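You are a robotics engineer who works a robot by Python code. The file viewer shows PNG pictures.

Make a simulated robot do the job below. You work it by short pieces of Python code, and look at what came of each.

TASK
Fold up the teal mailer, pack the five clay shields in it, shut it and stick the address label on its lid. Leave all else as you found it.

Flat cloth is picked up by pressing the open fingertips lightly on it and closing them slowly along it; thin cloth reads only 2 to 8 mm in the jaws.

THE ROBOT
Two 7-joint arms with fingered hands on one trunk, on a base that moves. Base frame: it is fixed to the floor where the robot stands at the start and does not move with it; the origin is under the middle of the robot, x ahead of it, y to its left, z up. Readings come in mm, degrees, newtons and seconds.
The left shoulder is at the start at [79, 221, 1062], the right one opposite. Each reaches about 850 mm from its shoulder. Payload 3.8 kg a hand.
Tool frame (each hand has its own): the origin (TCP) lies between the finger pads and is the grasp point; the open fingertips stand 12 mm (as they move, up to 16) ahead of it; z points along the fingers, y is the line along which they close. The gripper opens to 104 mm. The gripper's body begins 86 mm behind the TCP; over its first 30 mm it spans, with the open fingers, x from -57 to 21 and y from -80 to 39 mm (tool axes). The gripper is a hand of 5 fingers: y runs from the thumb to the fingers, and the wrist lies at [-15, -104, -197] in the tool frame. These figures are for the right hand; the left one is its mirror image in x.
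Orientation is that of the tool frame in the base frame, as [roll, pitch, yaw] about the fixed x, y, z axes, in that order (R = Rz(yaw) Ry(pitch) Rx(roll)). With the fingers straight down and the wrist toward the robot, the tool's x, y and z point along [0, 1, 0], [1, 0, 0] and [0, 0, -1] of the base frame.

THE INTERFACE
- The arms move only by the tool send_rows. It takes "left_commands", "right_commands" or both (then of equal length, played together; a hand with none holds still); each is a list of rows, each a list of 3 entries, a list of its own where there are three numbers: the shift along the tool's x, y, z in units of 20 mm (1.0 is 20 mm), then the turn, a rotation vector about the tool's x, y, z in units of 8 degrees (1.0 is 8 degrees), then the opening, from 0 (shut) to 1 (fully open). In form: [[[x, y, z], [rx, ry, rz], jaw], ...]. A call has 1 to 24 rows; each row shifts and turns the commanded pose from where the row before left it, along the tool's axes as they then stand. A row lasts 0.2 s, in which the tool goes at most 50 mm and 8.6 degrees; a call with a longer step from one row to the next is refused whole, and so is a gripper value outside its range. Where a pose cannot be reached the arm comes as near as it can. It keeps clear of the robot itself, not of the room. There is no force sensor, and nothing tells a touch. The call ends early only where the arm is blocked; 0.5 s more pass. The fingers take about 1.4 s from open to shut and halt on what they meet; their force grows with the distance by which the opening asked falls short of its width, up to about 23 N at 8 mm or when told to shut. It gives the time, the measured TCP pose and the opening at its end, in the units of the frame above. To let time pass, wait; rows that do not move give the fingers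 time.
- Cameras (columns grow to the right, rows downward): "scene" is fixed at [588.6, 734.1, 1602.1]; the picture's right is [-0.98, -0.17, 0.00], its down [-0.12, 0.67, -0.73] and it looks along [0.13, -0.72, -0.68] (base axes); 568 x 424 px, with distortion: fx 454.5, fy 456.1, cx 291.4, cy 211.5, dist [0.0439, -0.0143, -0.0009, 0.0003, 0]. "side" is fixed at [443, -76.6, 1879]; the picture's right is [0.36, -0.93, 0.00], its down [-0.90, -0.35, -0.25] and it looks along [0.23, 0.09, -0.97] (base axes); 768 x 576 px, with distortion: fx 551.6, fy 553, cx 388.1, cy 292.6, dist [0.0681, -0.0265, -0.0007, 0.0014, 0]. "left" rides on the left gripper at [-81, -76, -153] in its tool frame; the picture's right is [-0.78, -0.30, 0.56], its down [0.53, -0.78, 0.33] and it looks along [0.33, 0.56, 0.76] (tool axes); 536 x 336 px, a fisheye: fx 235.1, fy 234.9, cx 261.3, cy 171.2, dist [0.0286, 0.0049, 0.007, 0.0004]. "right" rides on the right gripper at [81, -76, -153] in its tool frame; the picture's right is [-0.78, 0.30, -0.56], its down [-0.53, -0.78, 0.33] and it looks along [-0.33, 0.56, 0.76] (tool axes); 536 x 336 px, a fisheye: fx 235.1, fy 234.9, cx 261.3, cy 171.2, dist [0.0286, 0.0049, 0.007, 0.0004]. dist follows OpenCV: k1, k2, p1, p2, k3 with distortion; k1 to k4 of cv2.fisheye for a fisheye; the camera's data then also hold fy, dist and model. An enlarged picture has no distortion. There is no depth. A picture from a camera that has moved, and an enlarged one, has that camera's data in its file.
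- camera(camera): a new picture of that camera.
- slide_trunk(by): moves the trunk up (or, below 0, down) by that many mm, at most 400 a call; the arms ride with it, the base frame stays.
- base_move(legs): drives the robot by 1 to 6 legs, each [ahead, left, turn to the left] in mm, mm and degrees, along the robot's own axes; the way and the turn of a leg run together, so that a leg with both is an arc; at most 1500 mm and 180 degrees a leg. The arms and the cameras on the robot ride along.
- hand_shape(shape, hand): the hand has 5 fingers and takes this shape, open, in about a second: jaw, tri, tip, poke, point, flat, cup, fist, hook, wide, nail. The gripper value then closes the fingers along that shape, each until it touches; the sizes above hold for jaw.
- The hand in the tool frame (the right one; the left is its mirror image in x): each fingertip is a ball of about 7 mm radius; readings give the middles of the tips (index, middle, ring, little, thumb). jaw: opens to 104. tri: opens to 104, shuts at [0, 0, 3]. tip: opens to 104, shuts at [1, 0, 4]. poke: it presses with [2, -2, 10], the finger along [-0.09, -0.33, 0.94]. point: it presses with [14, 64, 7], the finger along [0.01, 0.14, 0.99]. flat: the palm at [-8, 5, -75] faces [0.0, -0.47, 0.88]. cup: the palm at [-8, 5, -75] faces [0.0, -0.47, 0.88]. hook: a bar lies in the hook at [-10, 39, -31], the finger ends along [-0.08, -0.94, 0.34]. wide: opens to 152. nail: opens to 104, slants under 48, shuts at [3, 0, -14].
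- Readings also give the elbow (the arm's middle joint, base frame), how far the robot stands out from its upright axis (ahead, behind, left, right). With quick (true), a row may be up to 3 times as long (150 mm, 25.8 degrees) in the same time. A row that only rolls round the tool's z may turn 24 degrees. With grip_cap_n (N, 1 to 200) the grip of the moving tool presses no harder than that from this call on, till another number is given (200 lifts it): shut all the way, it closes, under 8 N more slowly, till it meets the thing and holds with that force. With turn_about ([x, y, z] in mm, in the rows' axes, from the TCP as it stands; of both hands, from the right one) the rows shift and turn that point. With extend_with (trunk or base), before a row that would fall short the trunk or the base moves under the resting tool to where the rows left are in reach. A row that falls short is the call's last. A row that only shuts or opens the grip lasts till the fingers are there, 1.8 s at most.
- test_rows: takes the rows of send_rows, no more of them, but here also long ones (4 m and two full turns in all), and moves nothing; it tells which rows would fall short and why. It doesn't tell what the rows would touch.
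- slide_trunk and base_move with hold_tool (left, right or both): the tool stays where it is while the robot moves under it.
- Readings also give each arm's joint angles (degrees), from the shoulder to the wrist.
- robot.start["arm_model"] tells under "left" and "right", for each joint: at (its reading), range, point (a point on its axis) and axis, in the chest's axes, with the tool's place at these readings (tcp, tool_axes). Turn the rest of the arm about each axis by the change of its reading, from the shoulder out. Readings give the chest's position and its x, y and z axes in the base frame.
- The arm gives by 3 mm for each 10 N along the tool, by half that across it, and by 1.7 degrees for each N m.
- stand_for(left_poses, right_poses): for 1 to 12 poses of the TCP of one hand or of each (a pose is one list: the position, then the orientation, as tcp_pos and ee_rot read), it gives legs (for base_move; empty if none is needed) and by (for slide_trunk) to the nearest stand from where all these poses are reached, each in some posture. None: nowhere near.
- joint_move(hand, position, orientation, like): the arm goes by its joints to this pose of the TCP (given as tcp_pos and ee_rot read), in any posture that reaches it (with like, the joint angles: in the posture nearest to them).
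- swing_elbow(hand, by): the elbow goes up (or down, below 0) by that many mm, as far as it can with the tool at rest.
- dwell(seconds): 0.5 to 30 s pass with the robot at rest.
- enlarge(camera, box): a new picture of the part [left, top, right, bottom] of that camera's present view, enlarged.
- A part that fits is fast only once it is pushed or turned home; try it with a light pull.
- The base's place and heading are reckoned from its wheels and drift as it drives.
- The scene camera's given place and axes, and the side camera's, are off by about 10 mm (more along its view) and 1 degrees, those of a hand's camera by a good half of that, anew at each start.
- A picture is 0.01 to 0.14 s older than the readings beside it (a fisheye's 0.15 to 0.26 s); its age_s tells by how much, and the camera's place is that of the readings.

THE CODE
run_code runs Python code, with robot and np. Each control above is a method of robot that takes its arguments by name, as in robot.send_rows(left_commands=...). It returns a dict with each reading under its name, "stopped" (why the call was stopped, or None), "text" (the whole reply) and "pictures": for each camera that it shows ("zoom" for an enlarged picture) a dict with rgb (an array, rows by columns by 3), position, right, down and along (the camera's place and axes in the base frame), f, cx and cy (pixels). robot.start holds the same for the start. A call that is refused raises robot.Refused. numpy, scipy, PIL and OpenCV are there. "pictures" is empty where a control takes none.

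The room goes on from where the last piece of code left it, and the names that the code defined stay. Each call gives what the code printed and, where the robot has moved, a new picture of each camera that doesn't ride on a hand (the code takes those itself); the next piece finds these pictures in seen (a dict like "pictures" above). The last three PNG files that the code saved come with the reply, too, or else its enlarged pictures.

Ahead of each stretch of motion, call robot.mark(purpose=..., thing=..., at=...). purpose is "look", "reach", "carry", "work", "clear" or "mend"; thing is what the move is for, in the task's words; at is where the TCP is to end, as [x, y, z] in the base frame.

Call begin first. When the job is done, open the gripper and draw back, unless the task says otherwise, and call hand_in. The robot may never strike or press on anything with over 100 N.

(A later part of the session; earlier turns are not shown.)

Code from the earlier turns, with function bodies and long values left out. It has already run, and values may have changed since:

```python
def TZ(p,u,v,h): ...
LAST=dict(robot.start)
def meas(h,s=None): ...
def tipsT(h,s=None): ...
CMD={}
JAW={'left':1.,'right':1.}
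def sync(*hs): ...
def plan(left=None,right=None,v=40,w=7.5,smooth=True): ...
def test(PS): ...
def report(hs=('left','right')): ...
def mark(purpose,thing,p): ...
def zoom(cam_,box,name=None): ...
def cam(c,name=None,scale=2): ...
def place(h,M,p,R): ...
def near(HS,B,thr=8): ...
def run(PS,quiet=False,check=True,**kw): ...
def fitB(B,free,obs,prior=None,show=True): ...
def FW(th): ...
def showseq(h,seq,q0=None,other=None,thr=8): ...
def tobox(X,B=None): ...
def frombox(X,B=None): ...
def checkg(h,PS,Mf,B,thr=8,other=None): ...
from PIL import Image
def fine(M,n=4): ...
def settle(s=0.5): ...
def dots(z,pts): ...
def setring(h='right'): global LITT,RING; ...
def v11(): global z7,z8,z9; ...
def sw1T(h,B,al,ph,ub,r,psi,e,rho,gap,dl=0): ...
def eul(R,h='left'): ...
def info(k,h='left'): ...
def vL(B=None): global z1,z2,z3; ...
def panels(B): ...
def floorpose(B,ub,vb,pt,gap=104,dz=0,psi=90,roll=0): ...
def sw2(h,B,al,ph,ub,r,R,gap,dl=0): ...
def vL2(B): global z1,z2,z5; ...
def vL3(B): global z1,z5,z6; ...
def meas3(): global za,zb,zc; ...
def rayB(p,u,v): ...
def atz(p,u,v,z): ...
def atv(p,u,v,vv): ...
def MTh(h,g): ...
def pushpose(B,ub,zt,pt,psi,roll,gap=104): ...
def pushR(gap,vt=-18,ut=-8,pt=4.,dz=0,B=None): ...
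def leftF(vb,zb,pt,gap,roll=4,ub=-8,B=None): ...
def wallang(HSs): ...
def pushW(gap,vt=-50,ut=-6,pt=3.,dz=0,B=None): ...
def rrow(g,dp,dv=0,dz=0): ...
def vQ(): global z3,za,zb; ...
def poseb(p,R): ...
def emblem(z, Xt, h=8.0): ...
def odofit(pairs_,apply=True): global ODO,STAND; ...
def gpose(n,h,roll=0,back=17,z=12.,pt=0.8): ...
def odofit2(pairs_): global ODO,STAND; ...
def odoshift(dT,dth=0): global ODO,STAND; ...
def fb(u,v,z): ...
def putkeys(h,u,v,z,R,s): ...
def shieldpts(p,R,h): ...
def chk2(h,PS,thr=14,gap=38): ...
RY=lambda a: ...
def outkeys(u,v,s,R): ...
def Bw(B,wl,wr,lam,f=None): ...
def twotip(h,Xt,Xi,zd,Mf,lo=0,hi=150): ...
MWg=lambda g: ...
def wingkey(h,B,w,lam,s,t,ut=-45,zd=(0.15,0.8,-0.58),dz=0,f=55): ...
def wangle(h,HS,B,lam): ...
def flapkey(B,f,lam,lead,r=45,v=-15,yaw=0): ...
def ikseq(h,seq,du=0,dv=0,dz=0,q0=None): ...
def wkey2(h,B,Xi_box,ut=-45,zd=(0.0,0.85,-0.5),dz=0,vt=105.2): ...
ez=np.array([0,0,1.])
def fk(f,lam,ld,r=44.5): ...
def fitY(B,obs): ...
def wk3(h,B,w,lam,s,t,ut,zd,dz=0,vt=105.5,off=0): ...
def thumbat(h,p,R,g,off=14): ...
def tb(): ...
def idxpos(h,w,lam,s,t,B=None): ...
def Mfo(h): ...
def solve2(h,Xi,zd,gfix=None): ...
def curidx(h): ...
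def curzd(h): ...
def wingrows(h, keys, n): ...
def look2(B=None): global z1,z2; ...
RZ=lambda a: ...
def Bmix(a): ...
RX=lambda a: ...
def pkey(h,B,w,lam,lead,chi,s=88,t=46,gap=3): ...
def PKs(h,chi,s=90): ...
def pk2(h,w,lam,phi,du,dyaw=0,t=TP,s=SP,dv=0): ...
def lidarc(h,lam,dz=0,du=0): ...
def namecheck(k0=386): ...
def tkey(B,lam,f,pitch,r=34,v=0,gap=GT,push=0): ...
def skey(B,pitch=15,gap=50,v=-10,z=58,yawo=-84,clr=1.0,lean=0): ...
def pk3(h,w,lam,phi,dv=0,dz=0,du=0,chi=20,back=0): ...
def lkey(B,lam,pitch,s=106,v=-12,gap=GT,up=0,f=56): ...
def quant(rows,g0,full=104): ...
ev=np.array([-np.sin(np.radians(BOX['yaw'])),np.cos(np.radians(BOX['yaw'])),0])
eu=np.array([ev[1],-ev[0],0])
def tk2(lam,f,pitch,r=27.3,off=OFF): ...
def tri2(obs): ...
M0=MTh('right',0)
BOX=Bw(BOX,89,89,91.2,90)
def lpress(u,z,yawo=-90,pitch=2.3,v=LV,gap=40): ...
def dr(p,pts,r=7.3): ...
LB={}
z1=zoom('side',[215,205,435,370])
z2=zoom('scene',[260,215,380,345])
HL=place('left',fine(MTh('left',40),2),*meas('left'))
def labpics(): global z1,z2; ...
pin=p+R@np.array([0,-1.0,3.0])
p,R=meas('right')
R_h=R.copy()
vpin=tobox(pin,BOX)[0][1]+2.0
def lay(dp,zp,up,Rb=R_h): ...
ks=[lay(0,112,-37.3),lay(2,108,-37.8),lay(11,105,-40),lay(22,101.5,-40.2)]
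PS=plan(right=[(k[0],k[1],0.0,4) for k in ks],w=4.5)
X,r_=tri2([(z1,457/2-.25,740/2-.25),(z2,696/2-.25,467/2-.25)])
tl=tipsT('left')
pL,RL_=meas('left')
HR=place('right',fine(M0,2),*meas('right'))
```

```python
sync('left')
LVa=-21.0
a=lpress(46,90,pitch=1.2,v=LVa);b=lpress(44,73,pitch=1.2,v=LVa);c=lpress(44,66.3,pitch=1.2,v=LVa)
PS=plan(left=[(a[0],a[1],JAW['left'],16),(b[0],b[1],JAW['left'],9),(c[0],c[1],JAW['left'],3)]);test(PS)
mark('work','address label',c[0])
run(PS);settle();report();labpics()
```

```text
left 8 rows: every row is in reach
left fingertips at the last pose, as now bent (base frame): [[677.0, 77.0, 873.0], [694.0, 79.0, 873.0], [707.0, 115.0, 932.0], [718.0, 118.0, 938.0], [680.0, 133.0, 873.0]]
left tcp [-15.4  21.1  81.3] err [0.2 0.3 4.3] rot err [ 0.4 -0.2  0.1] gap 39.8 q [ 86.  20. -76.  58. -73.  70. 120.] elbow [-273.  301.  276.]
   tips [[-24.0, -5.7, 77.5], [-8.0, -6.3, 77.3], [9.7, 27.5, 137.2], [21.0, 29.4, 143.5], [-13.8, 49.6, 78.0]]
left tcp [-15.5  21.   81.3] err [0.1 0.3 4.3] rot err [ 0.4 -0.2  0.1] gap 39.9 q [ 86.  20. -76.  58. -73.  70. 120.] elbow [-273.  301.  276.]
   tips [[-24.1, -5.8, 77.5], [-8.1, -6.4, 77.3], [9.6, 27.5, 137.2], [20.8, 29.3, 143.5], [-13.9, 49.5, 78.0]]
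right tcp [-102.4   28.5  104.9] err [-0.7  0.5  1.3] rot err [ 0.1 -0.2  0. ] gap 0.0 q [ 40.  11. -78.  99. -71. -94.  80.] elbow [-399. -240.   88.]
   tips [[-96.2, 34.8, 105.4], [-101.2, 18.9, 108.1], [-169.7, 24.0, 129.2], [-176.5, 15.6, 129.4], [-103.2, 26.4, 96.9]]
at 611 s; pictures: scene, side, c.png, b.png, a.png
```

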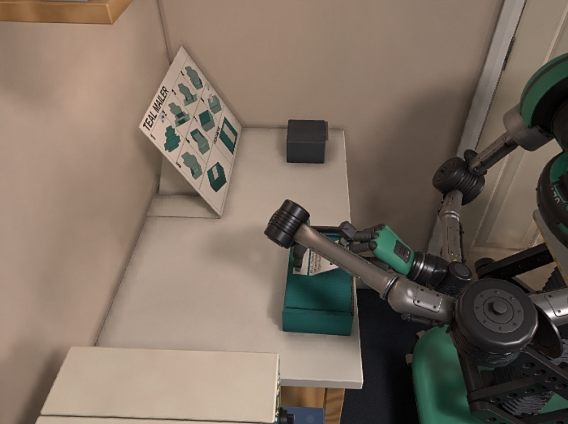

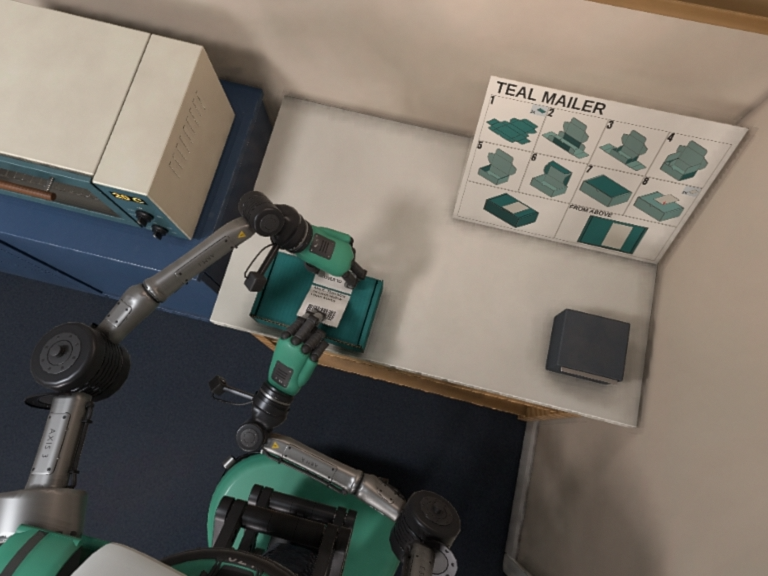

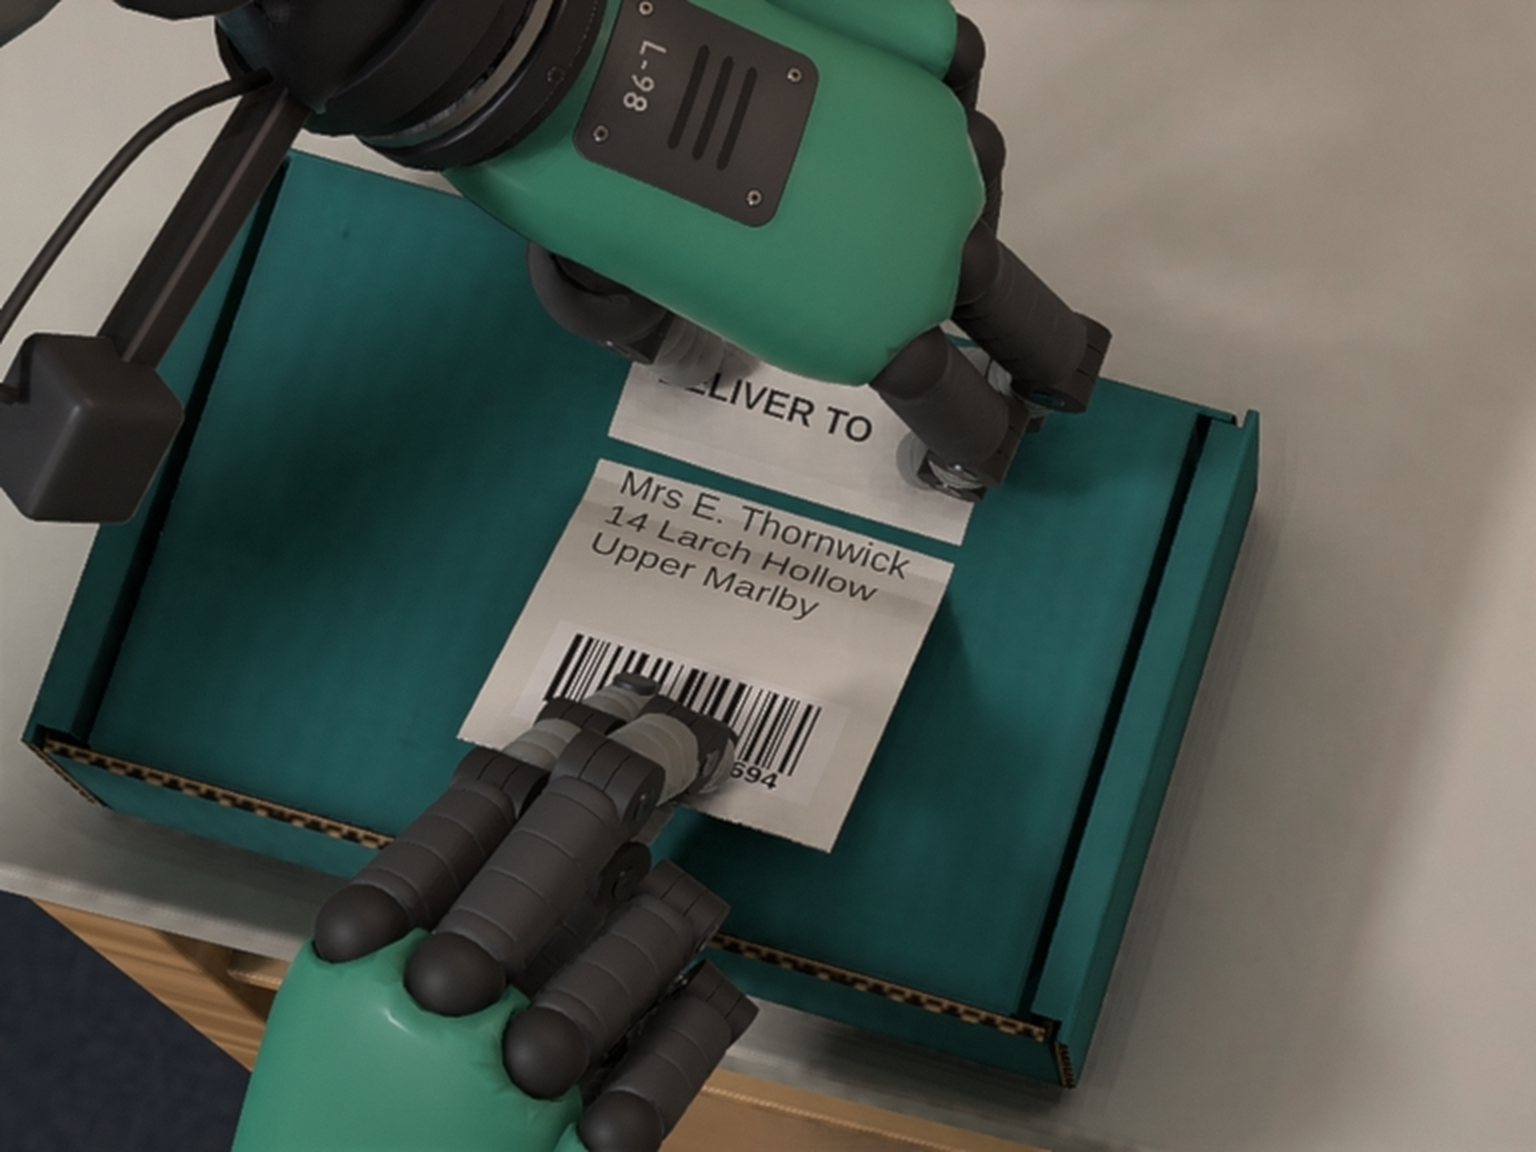

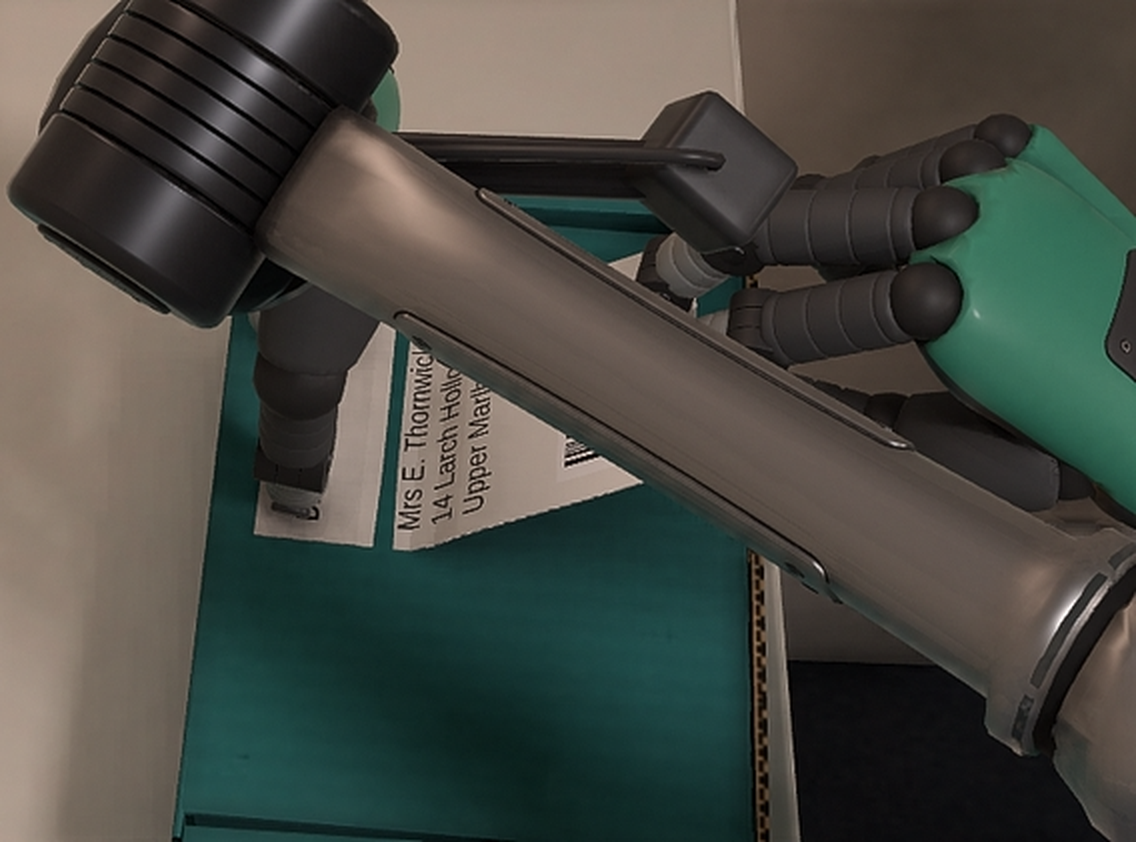

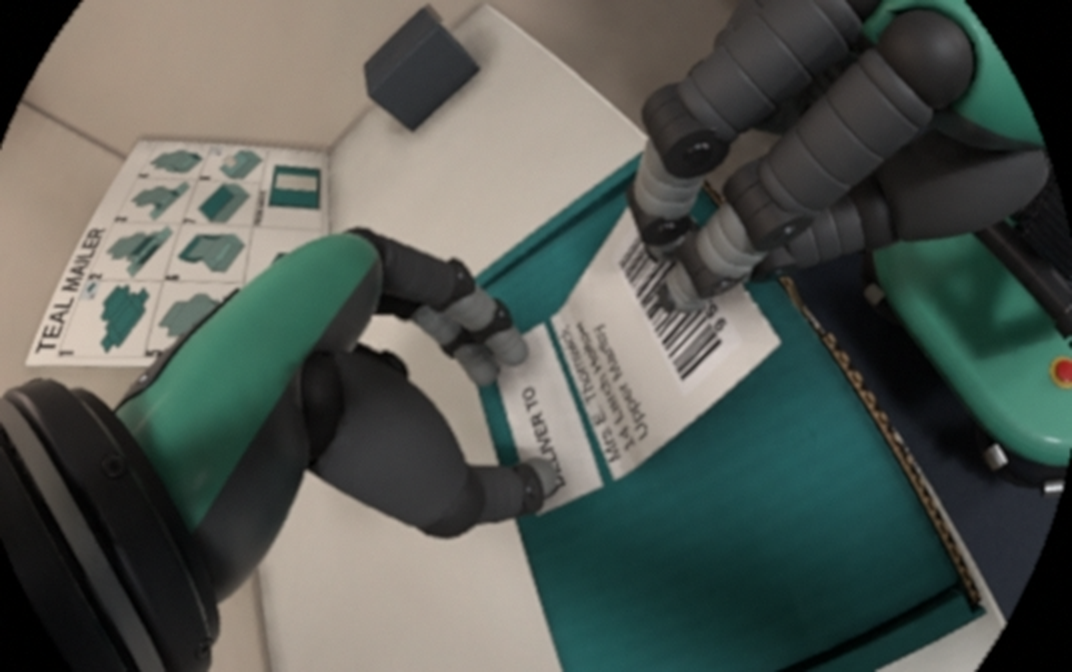

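```python
p0,R0=CMD['right'];back=-(RZ(BOX['yaw'])@eu)
rows=[(p0+0.8*ez,R0,9/104),(p0+1.5*ez+1*back,R0,9/104),(p0+2*ez+6*back,R0,9/104),(p0+2*ez+16*back,R0,9/104),(p0+1*ez+32*back,R0,16/104),(p0+52*back-10*ev,R0,28/104),(p0+70*back-30*ev+4*ez,R0,40/104),(p0+78*back-48*ev+10*ez,R0,40/104)]
PS={'right':rows};test(PS)
checkg('right',PS,lambda j:fine(MTh('right',j*104),2),BOX,thr=10)
mark('clear','address label',rows[-1][0])
run(PS);settle();labpics()
```

```text
right 8 rows: every row is in reach
right fingertips at the last pose, as now bent (base frame): [[530.0, 55.0, 915.0], [526.0, 38.0, 918.0], [458.0, 35.0, 939.0], [452.0, 24.0, 940.0], [523.0, 46.0, 907.0]]
right 8 rows {'thumb/front': (4.5, 0), 'thumb/lid': (6.5, 0), 'thumb/tuck': (6.6, 0)}
right tcp [-180.6  -14.7  113.1] err [-0.3  1.2 -0.5] rot err [ 0.1 -0.2 -0.1] gap 42.1 q [ 32.  21. -80. 117. -79. -98.  75.] elbow [-441. -288.   71.]
   tips [[-163.9, -9.0, 135.8], [-169.0, -26.3, 136.6], [-239.7, -21.1, 130.4], [-248.8, -29.6, 132.6], [-191.5, -13.5, 84.8]]
at 615 s; pictures: scene, side, c.png, b.png, a.png
```

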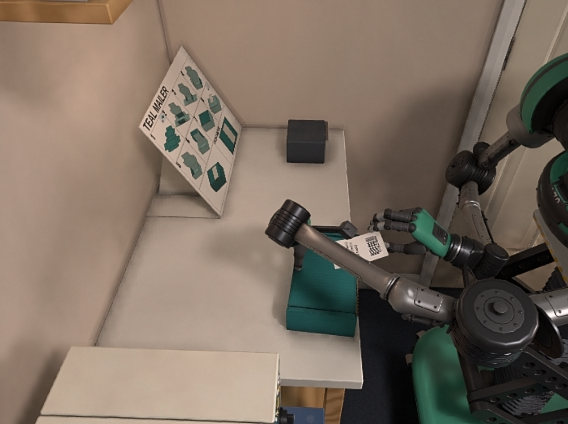

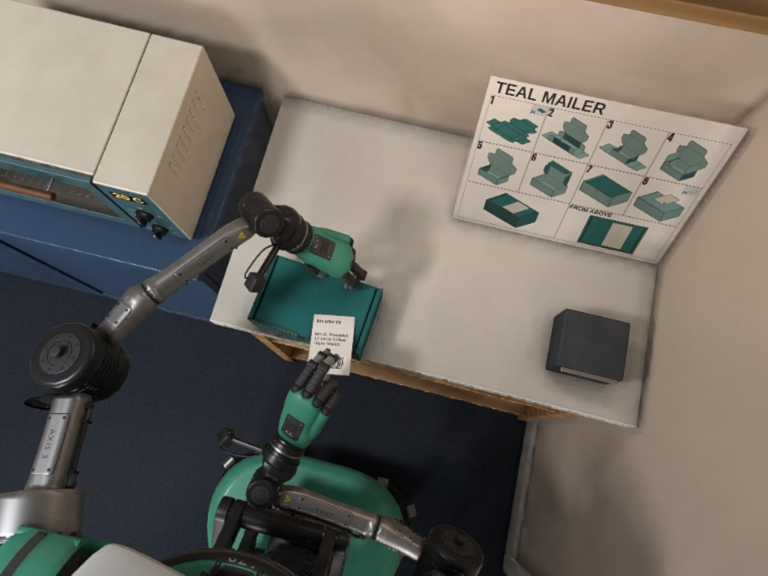

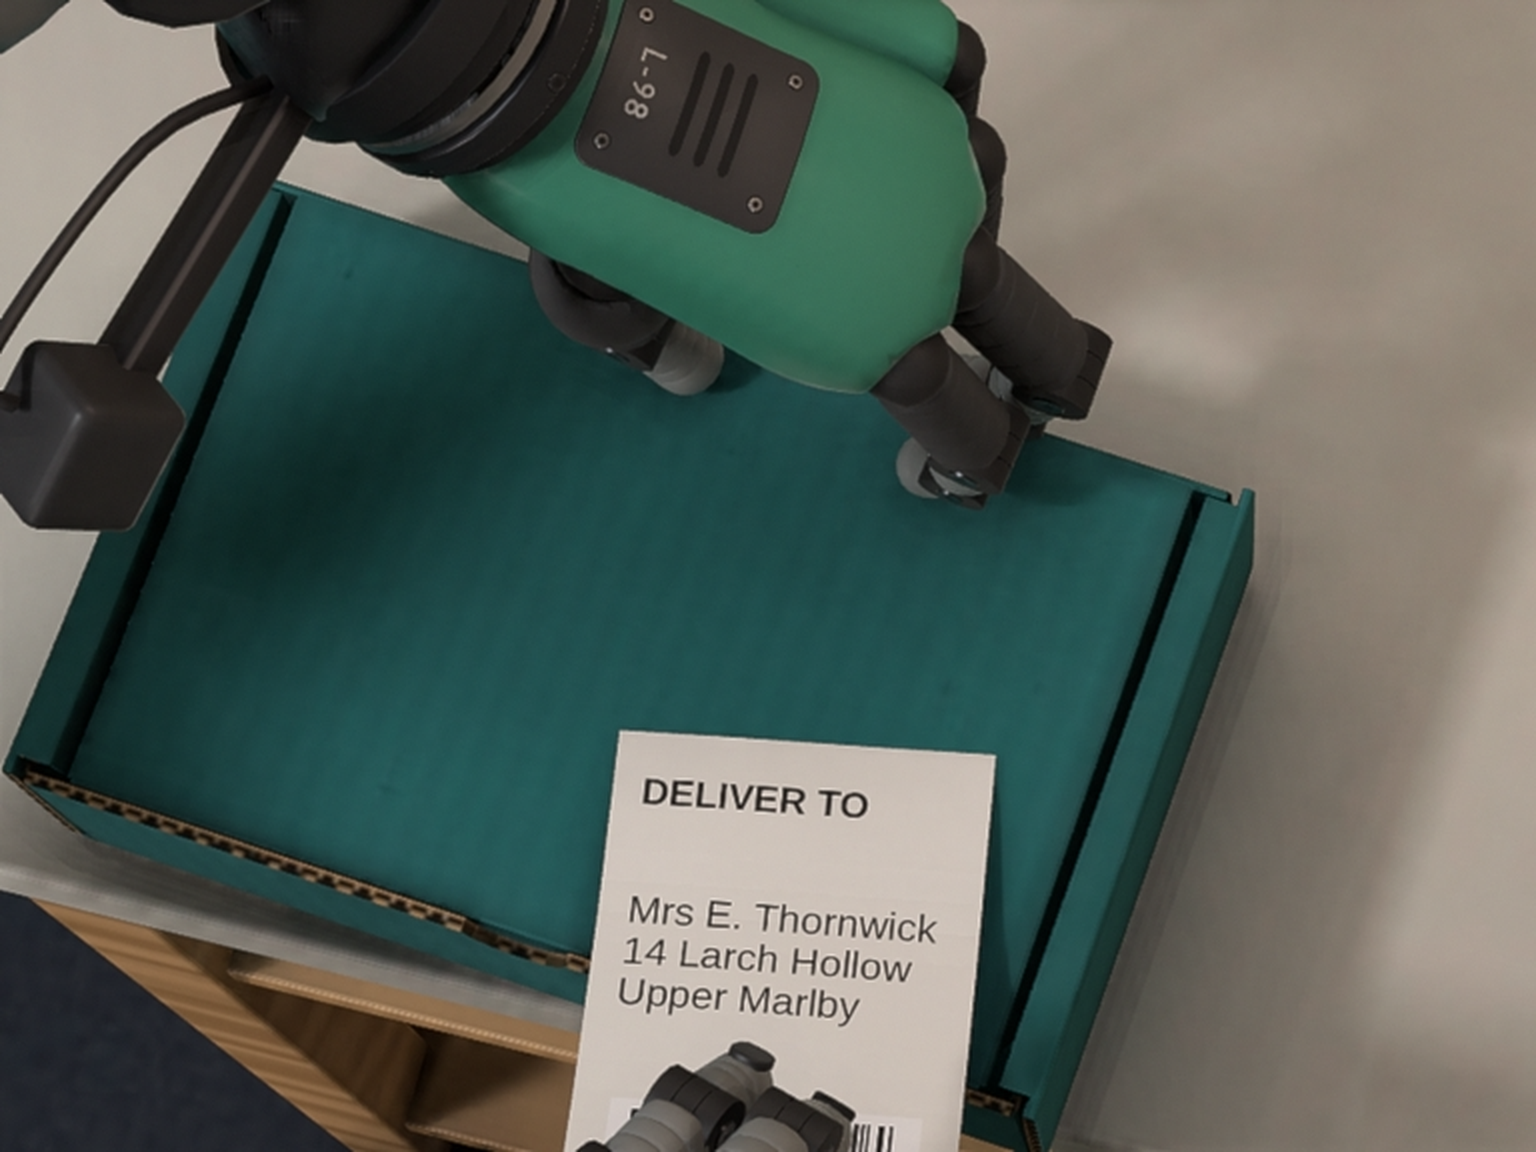

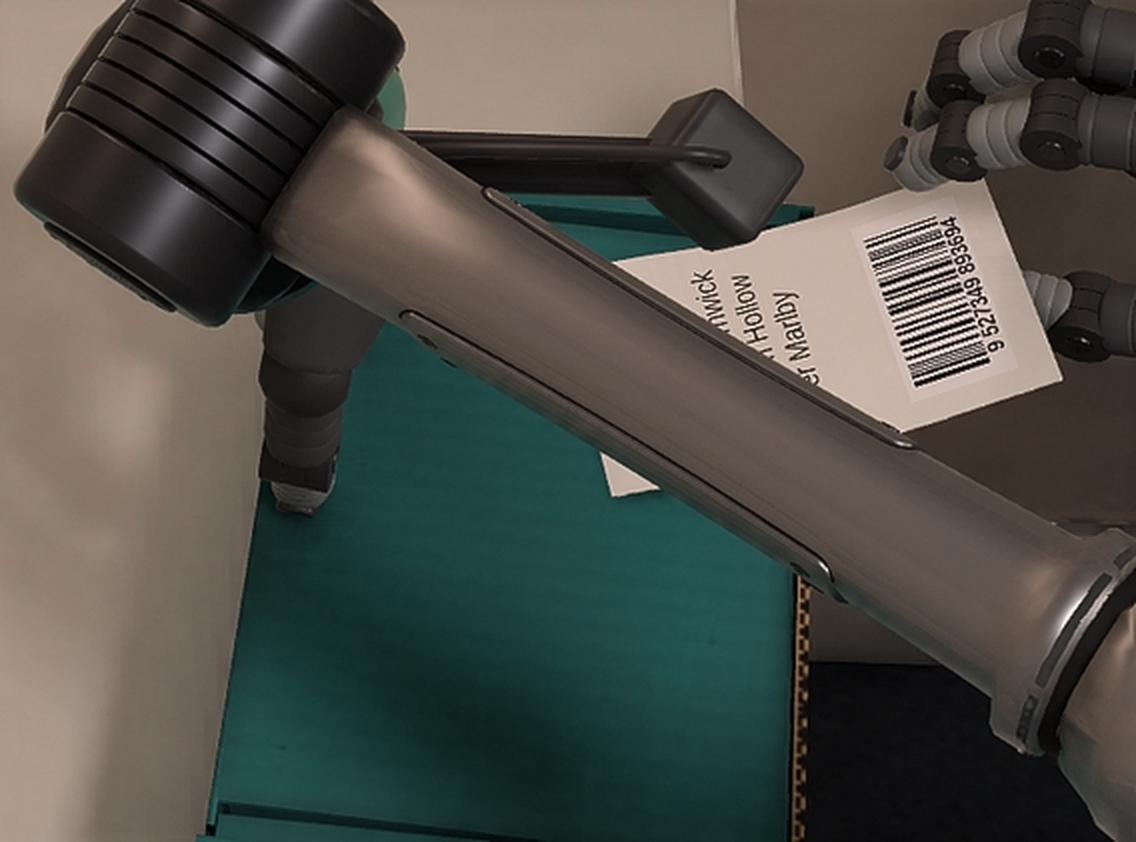

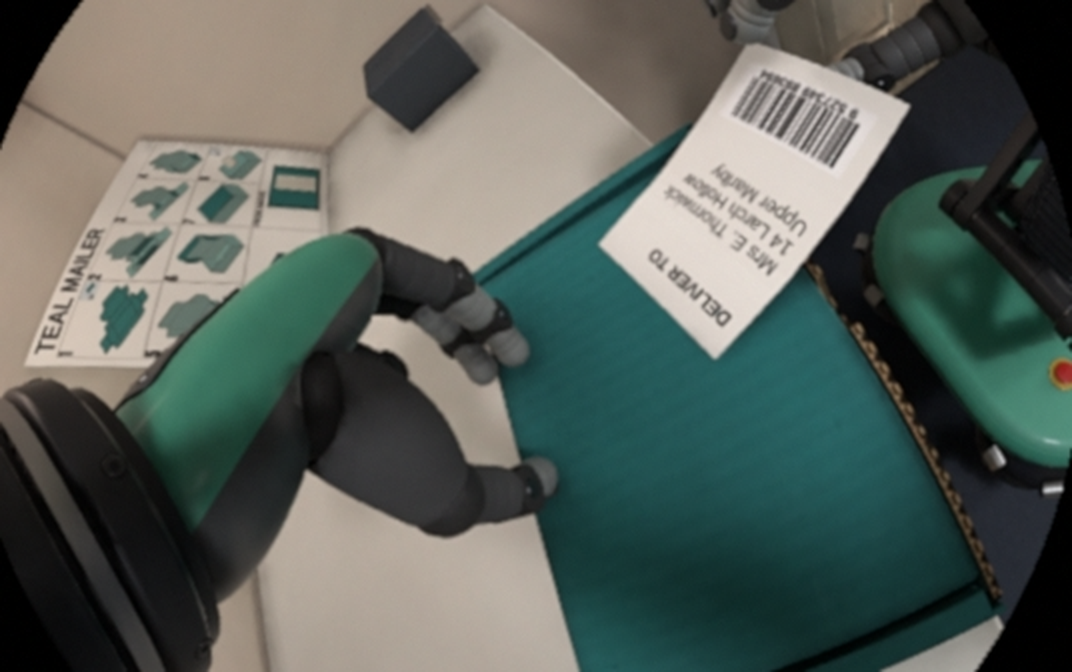

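```python
report()
pr=cam('right');Image.fromarray(pr['rgb']).resize((1072,672),Image.LANCZOS).save('a.png')
zr=zoom('right',[150,170,300,300]);Image.fromarray(zr['rgb']).resize((zr['rgb'].shape[1]*2,zr['rgb'].shape[0]*2),Image.LANCZOS).save('b.png')
zs=zoom('scene',[355,215,425,270]);Image.fromarray(zs['rgb']).resize((zs['rgb'].shape[1]*2,zs['rgb'].shape[0]*2),Image.LANCZOS).save('c.png')
print(LAST['text'])
```

```text
left tcp [-15.9  22.   83.8] err [-0.4  1.3  6.8] rot err [ 0.4 -0.1  0.1] gap 40.8 q [ 86.  20. -76.  58. -73.  70. 120.] elbow [-274.  303.  276.]
   tips [[-24.6, -4.7, 80.0], [-8.6, -5.3, 79.8], [9.2, 28.5, 139.6], [20.5, 30.4, 145.9], [-14.4, 50.6, 80.5]]
right tcp [-180.4  -15.   112.7] err [-0.   0.9 -0.9] rot err [ 0.1 -0.2 -0.1] gap 42.1 q [ 32.  21. -80. 117. -79. -98.  75.] elbow [-441. -288.   71.]
   tips [[-163.7, -9.4, 135.4], [-168.7, -26.6, 136.2], [-239.4, -21.4, 130.0], [-248.5, -29.9, 132.2], [-191.2, -13.9, 84.4]]
t: 615.3
left_tcp_pos: [682.3, 106.1, 883.8]
left_ee_rot: [179.2, -0.1, 5.2]
left_finger_gap: 40.8
left_shape: tri
left_fingertips: [[-7.7, 27.0, 4.2], [8.3, 27.0, 4.4], [25.0, -6.6, -55.9], [36.2, -8.8, -62.2], [0.5, -28.6, 2.9]]
left_joint angles: [86.5, 20.0, -76.5, 58.5, -72.9, 70.5, 120.0]
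left_elbow: [390.5, 352.2, 1075.8]
right_tcp_pos: [523.9, 48.5, 912.7]
right_ee_rot: [113.5, 3.8, 79.7]
right_finger_gap: 42.1
right_shape: tri
right_fingertips: [[8.9, 27.1, 3.7], [-9.1, 26.9, 4.2], [-25.0, -7.3, -56.1], [-36.0, -8.4, -62.3], [-0.3, -30.3, 1.5]]
right_joint angles: [31.7, 20.9, -80.3, 116.7, -78.9, -98.0, 74.8]
right_elbow: [299.5, -255.0, 871.5]
trunk travel left (down, up): [-211.0, 245.0]
robot x, y, heading: [95.1, 18.1, 7.2]
stands out: [663.0, 379.0, 368.0, 356.0]
chest position: [108.5, 22.3, 1138.1]
chest axes: [[0.9804, 0.1193, -0.1568], [-0.1208, 0.9927, 0.0001], [0.1557, 0.0189, 0.9876]]
at 615 s; pictures: a.png, b.png, c.png
```

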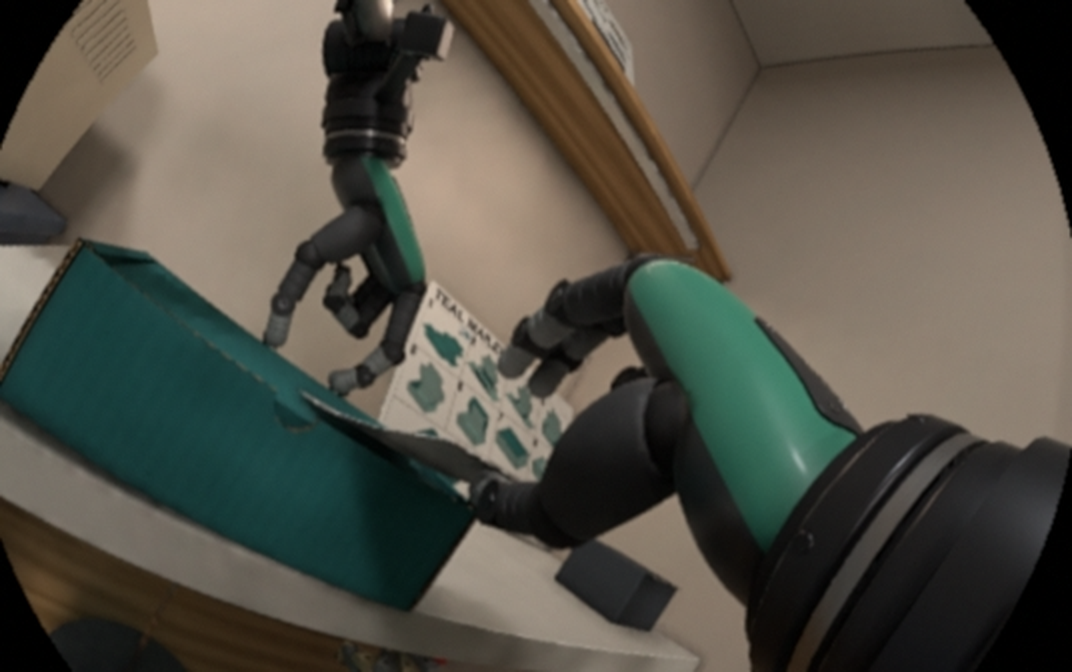

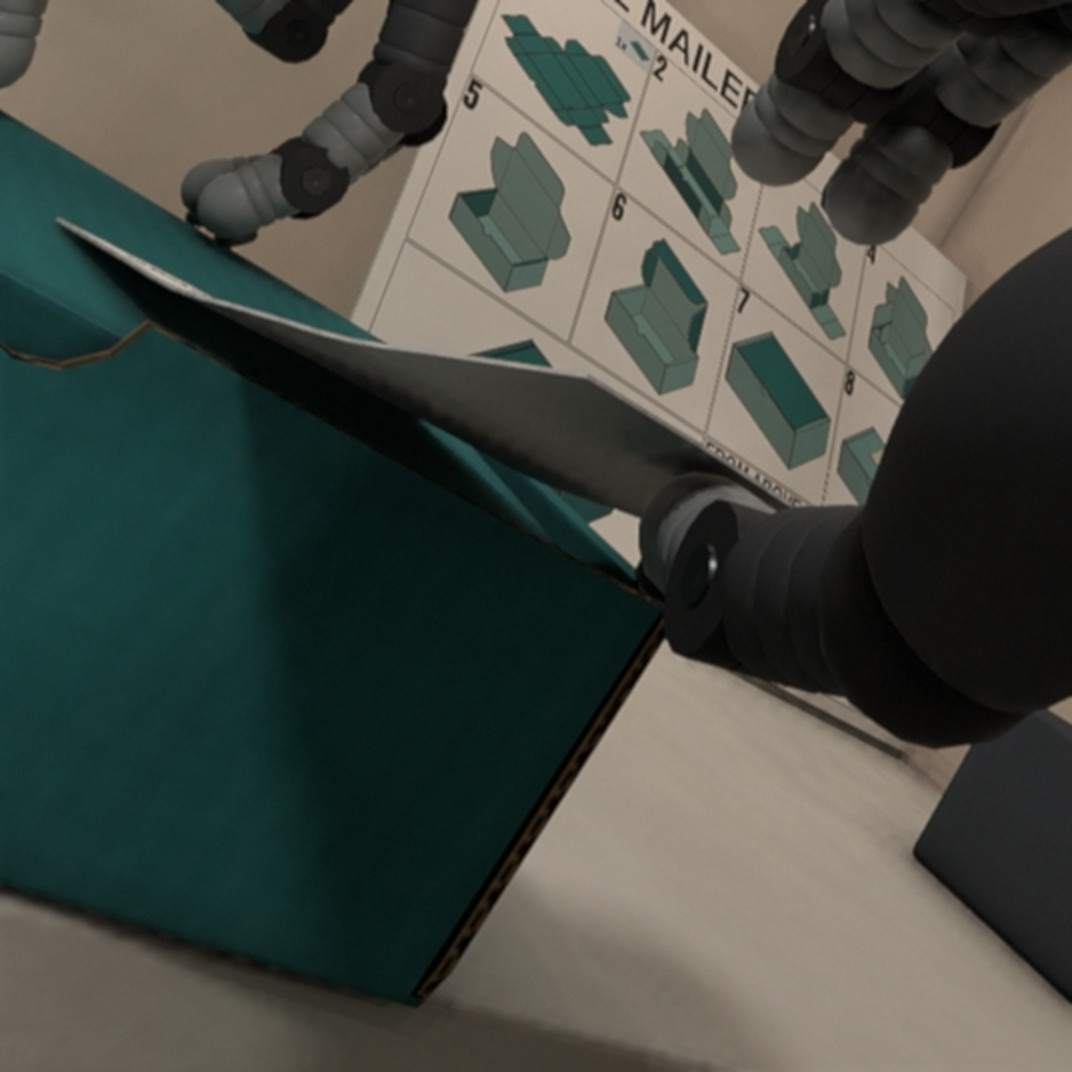

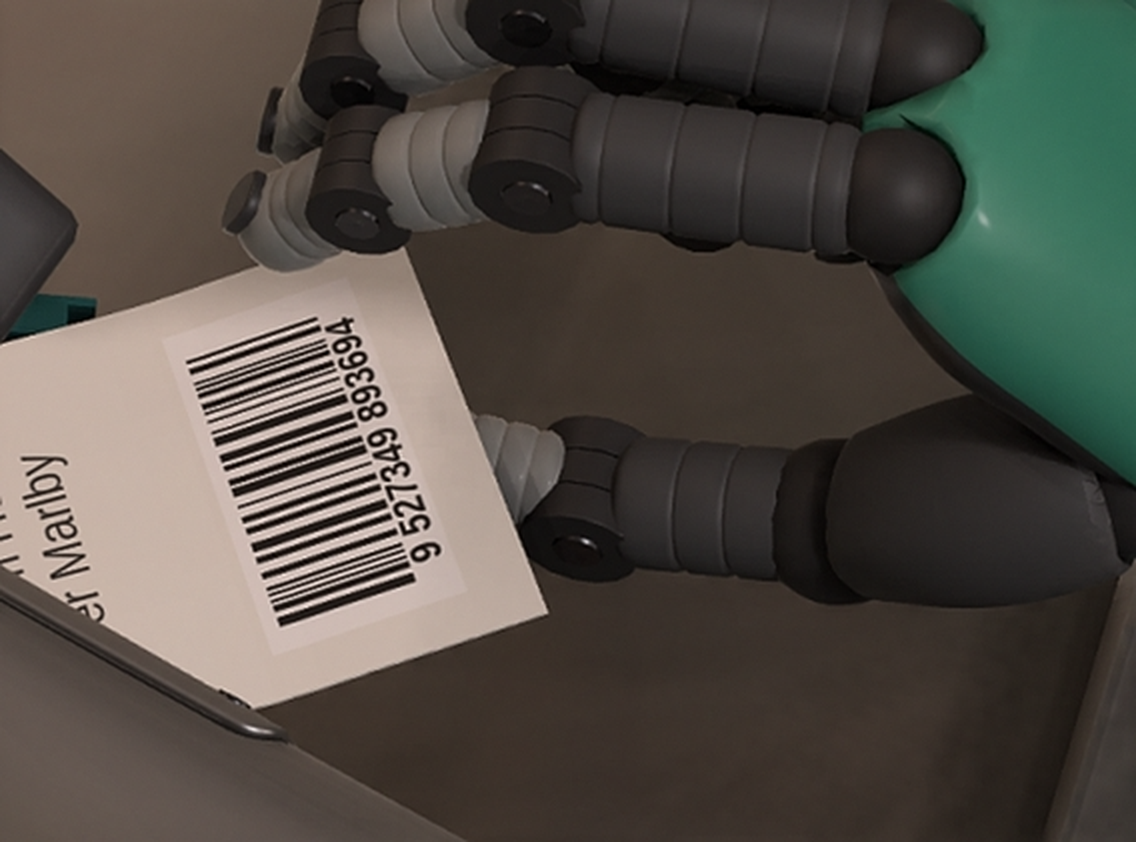

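```python
za=zoom('side',[290,305,385,390]);Image.fromarray(za['rgb']).resize((za['rgb'].shape[1]*2,za['rgb'].shape[0]*2),Image.LANCZOS).save('a.png')
zb_=zoom('side',[215,205,435,370]);Image.fromarray(zb_['rgb']).resize((1536,1152),Image.LANCZOS).save('c.png')
zl=zoom('right',[120,140,200,210]);Image.fromarray(zl['rgb']).save('b.png')
```

```text
at 615 s; pictures: a.png, c.png, b.png
```

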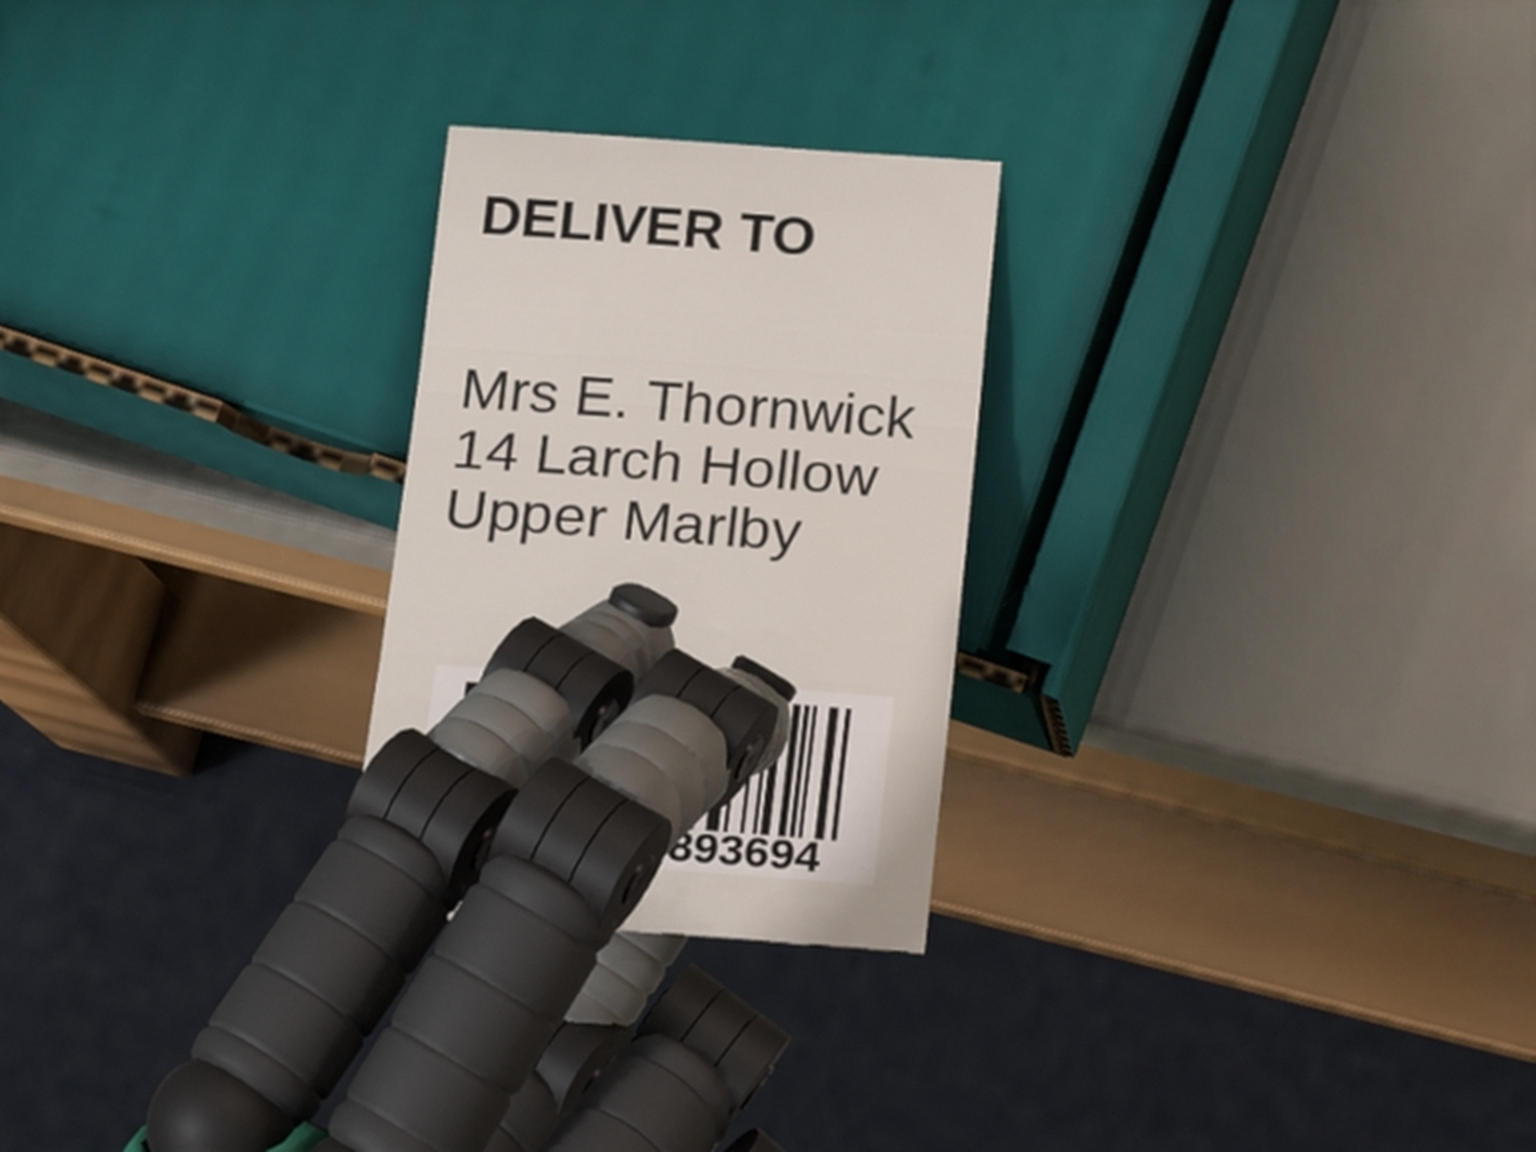

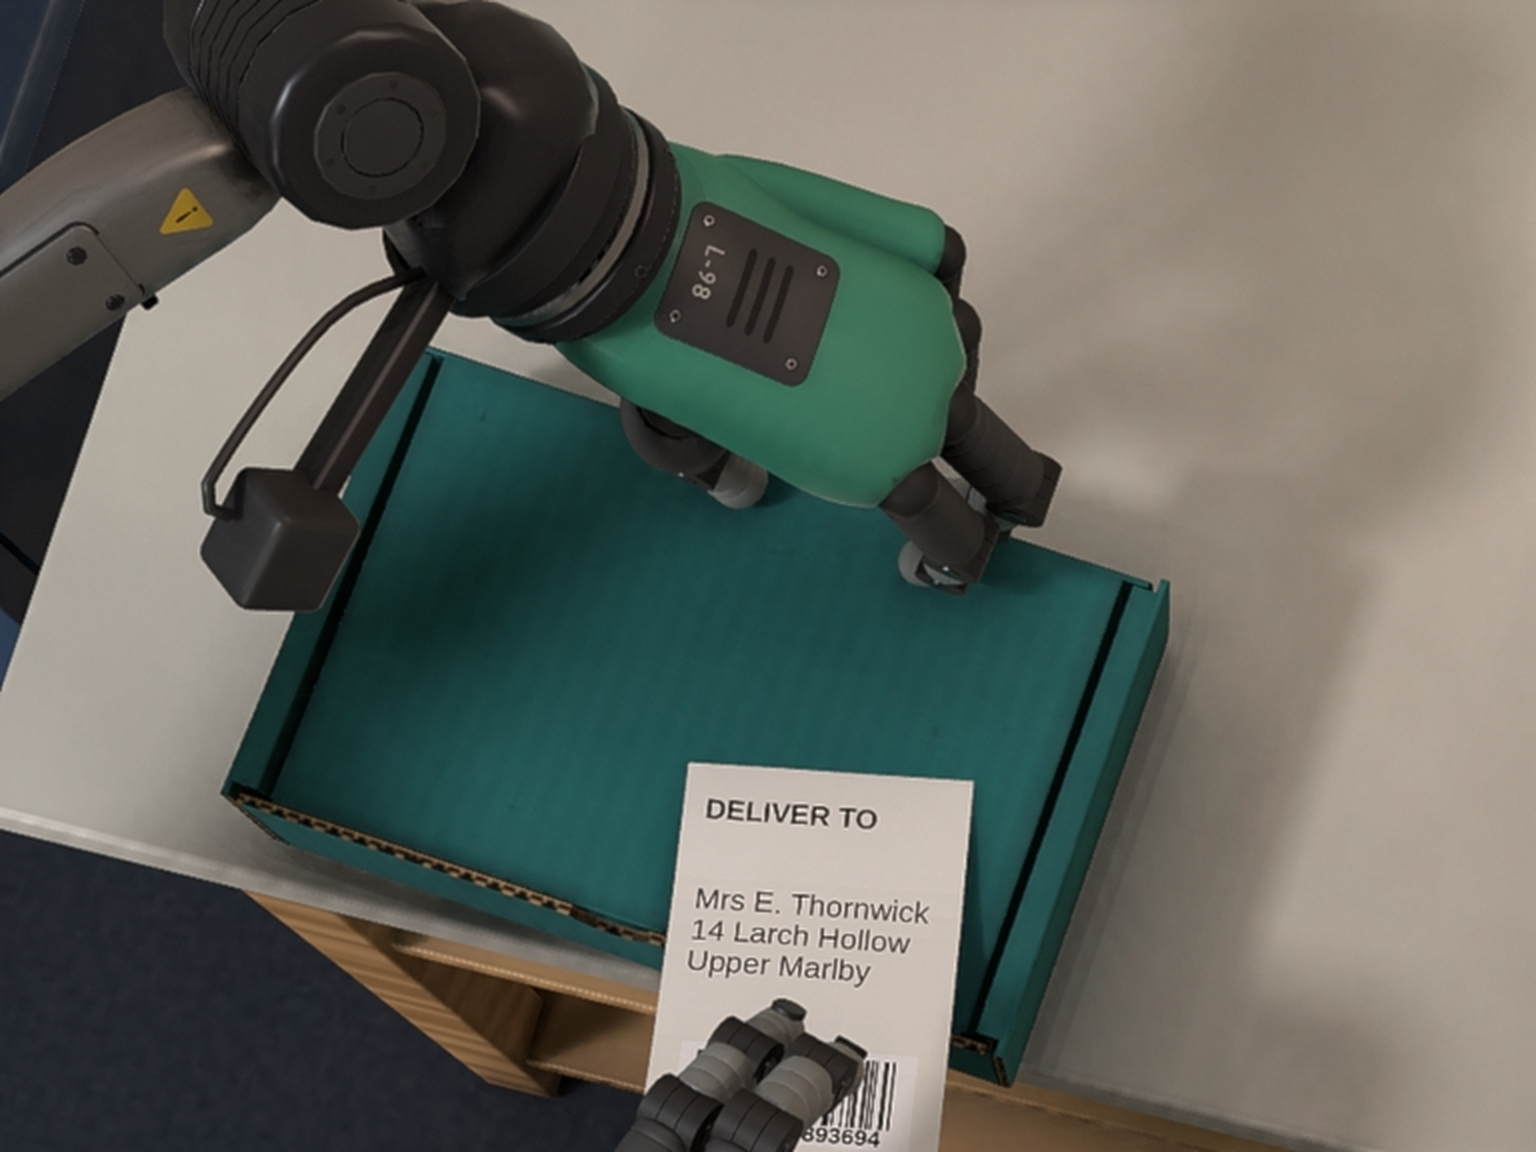

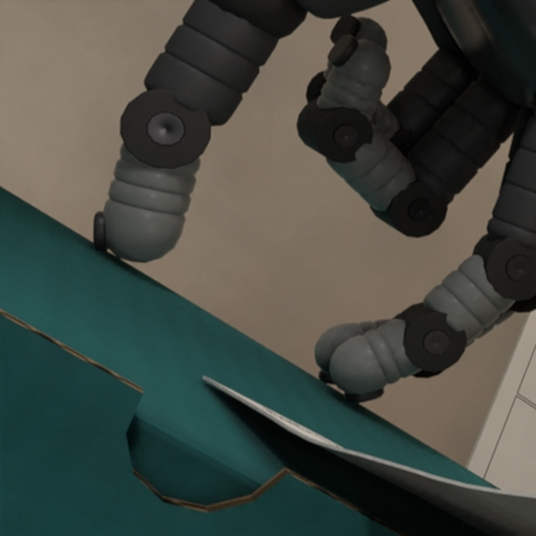

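```python
NR,r_=tri2([(za,924/2-.25,954/2-.25),(zs,403/2-.25,247/2-.25)]);print('NR',NR,r_)
FLp=TZ(za,449/2-.25,125/2-.25,68.5);FRp=TZ(za,1001/2-.25,161/2-.25,68.5);print(FLp,FRp)
wd=(FLp-FRp)/np.linalg.norm(FLp-FRp);print('label yaw',np.degrees(np.arctan2(-wd[0],wd[1])))
NLs=TZ(zs,548/2-.25,613/2-.25,NR[2]);print('NL',NLs)
ld=np.cross(wd,ez);th=tipsT('right')[4];print('thumb in from edge',(th-NR)@ld,'across',(th-NR)@wd,'z',th[2]-NR[2])
obs=[(zb_,'outR',68,-176.5,1167/2,580/2,-1.2),(zb_,'outL',-68,176.5,221/2,793/2,-1.2),(zb_,'outR',-68,-108,1011/2,1086/2,-1.2)]
BOXo=dict(BOX);BOX=fitB(BOX,['u','v','yaw'],obs,prior={'u':300,'v':300,'yaw':300})
for k,a_,h_ in [('backL',(443,358),69),('backR',(1122,581),69),('frontL',(272,797),67),('frontR',(971,1030),67)]:
    X=TZ(zb_,a_[0]/2-.25,a_[1]/2-.25,h_);print(k,X.round(1),tobox(X,BOX).round(1))
```

```text
NR [-187.9  -53.3   89.7] [0.9, 0.9]
[-91.4  40.4  68.5] [-78.  -34.3  68.5]
label yaw 10.156194772216965
NL [-201.7   16.3   89.7]
thumb in from edge 3.7131652456012256 across 39.383133973129226 z -5.308563092741366
{'u': -70.5, 'v': 43.4, 'yaw': -4.6} res [-0.2 -0.6  0.4 -0.  -0.2  0.6]
backL [  1.2 136.2  69. ] [[63.9 98.3 69. ]]
backR [-15.1 -59.3  69. ] [[ 63.6 -97.9  69. ]]
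frontL [-126.9  145.6   67. ] [[-64.5  97.3  67. ]]
frontR [-142.4  -50.5   67. ] [[-64.1 -99.4  67. ]]
at 615 s; pictures: none, as the robot has not moved
```

```python
sync('right');p0,R0=meas('right');th0=tipsT('right')[4]
def thl(g): return np.array([-0.3,-(8.0+g*22.3/42.1),3.0-1.5*g/42.1])
rows=[]
for s,g in zip(np.linspace(0,1,7)[1:],[37,31,25,19,14,10]):
    ss=s*s*(3-2*s)*0.5+0.5*s
    R=RZ(17*ss)@R0;X=th0+ld*8*ss+ez*9*ss
    rows.append((X-R@thl(g),R,g/104))
PS={'right':rows};test(PS)
checkg('right',PS,lambda j:fine(MTh('right',j*104),2),BOX,thr=25)
mark('mend','address label',rows[-1][0])
run(PS,grip_cap_n=8)
zs=zoom('scene',[350,210,420,265]);Image.fromarray(zs['rgb']).resize((zs['rgb'].shape[1]*2,zs['rgb'].shape[0]*2),Image.LANCZOS).save('c.png')
za=zoom('side',[290,305,385,390]);Image.fromarray(za['rgb']).save('a.png')
zr=zoom('right',[150,150,300,280]);Image.fromarray(zr['rgb']).resize((zr['rgb'].shape[1]*2,zr['rgb'].shape[0]*2),Image.LANCZOS).save('b.png')
```

```text
right 6 rows: every row is in reach
right fingertips at the last pose, as now bent (base frame): [[536.0, 63.0, 931.0], [538.0, 45.0, 932.0], [472.0, 21.0, 926.0], [468.0, 9.0, 928.0], [513.0, 48.0, 880.0]]
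right 6 rows {}
right tcp [-182.   -12.5  107.6] err [-1.6 -1.2  1. ] rot err [ 0.3  0.2 -0. ] gap 13.2 q [ 33.  34. -82. 125. -75. -84.  84.] elbow [-452. -352.  101.]
   tips [[-173.1, -2.3, 116.1], [-173.4, -21.2, 117.3], [-235.5, -36.2, 124.7], [-242.8, -46.7, 127.1], [-185.7, -12.7, 93.0]]
at 617 s; pictures: scene, side, c.png, a.png, b.png
```

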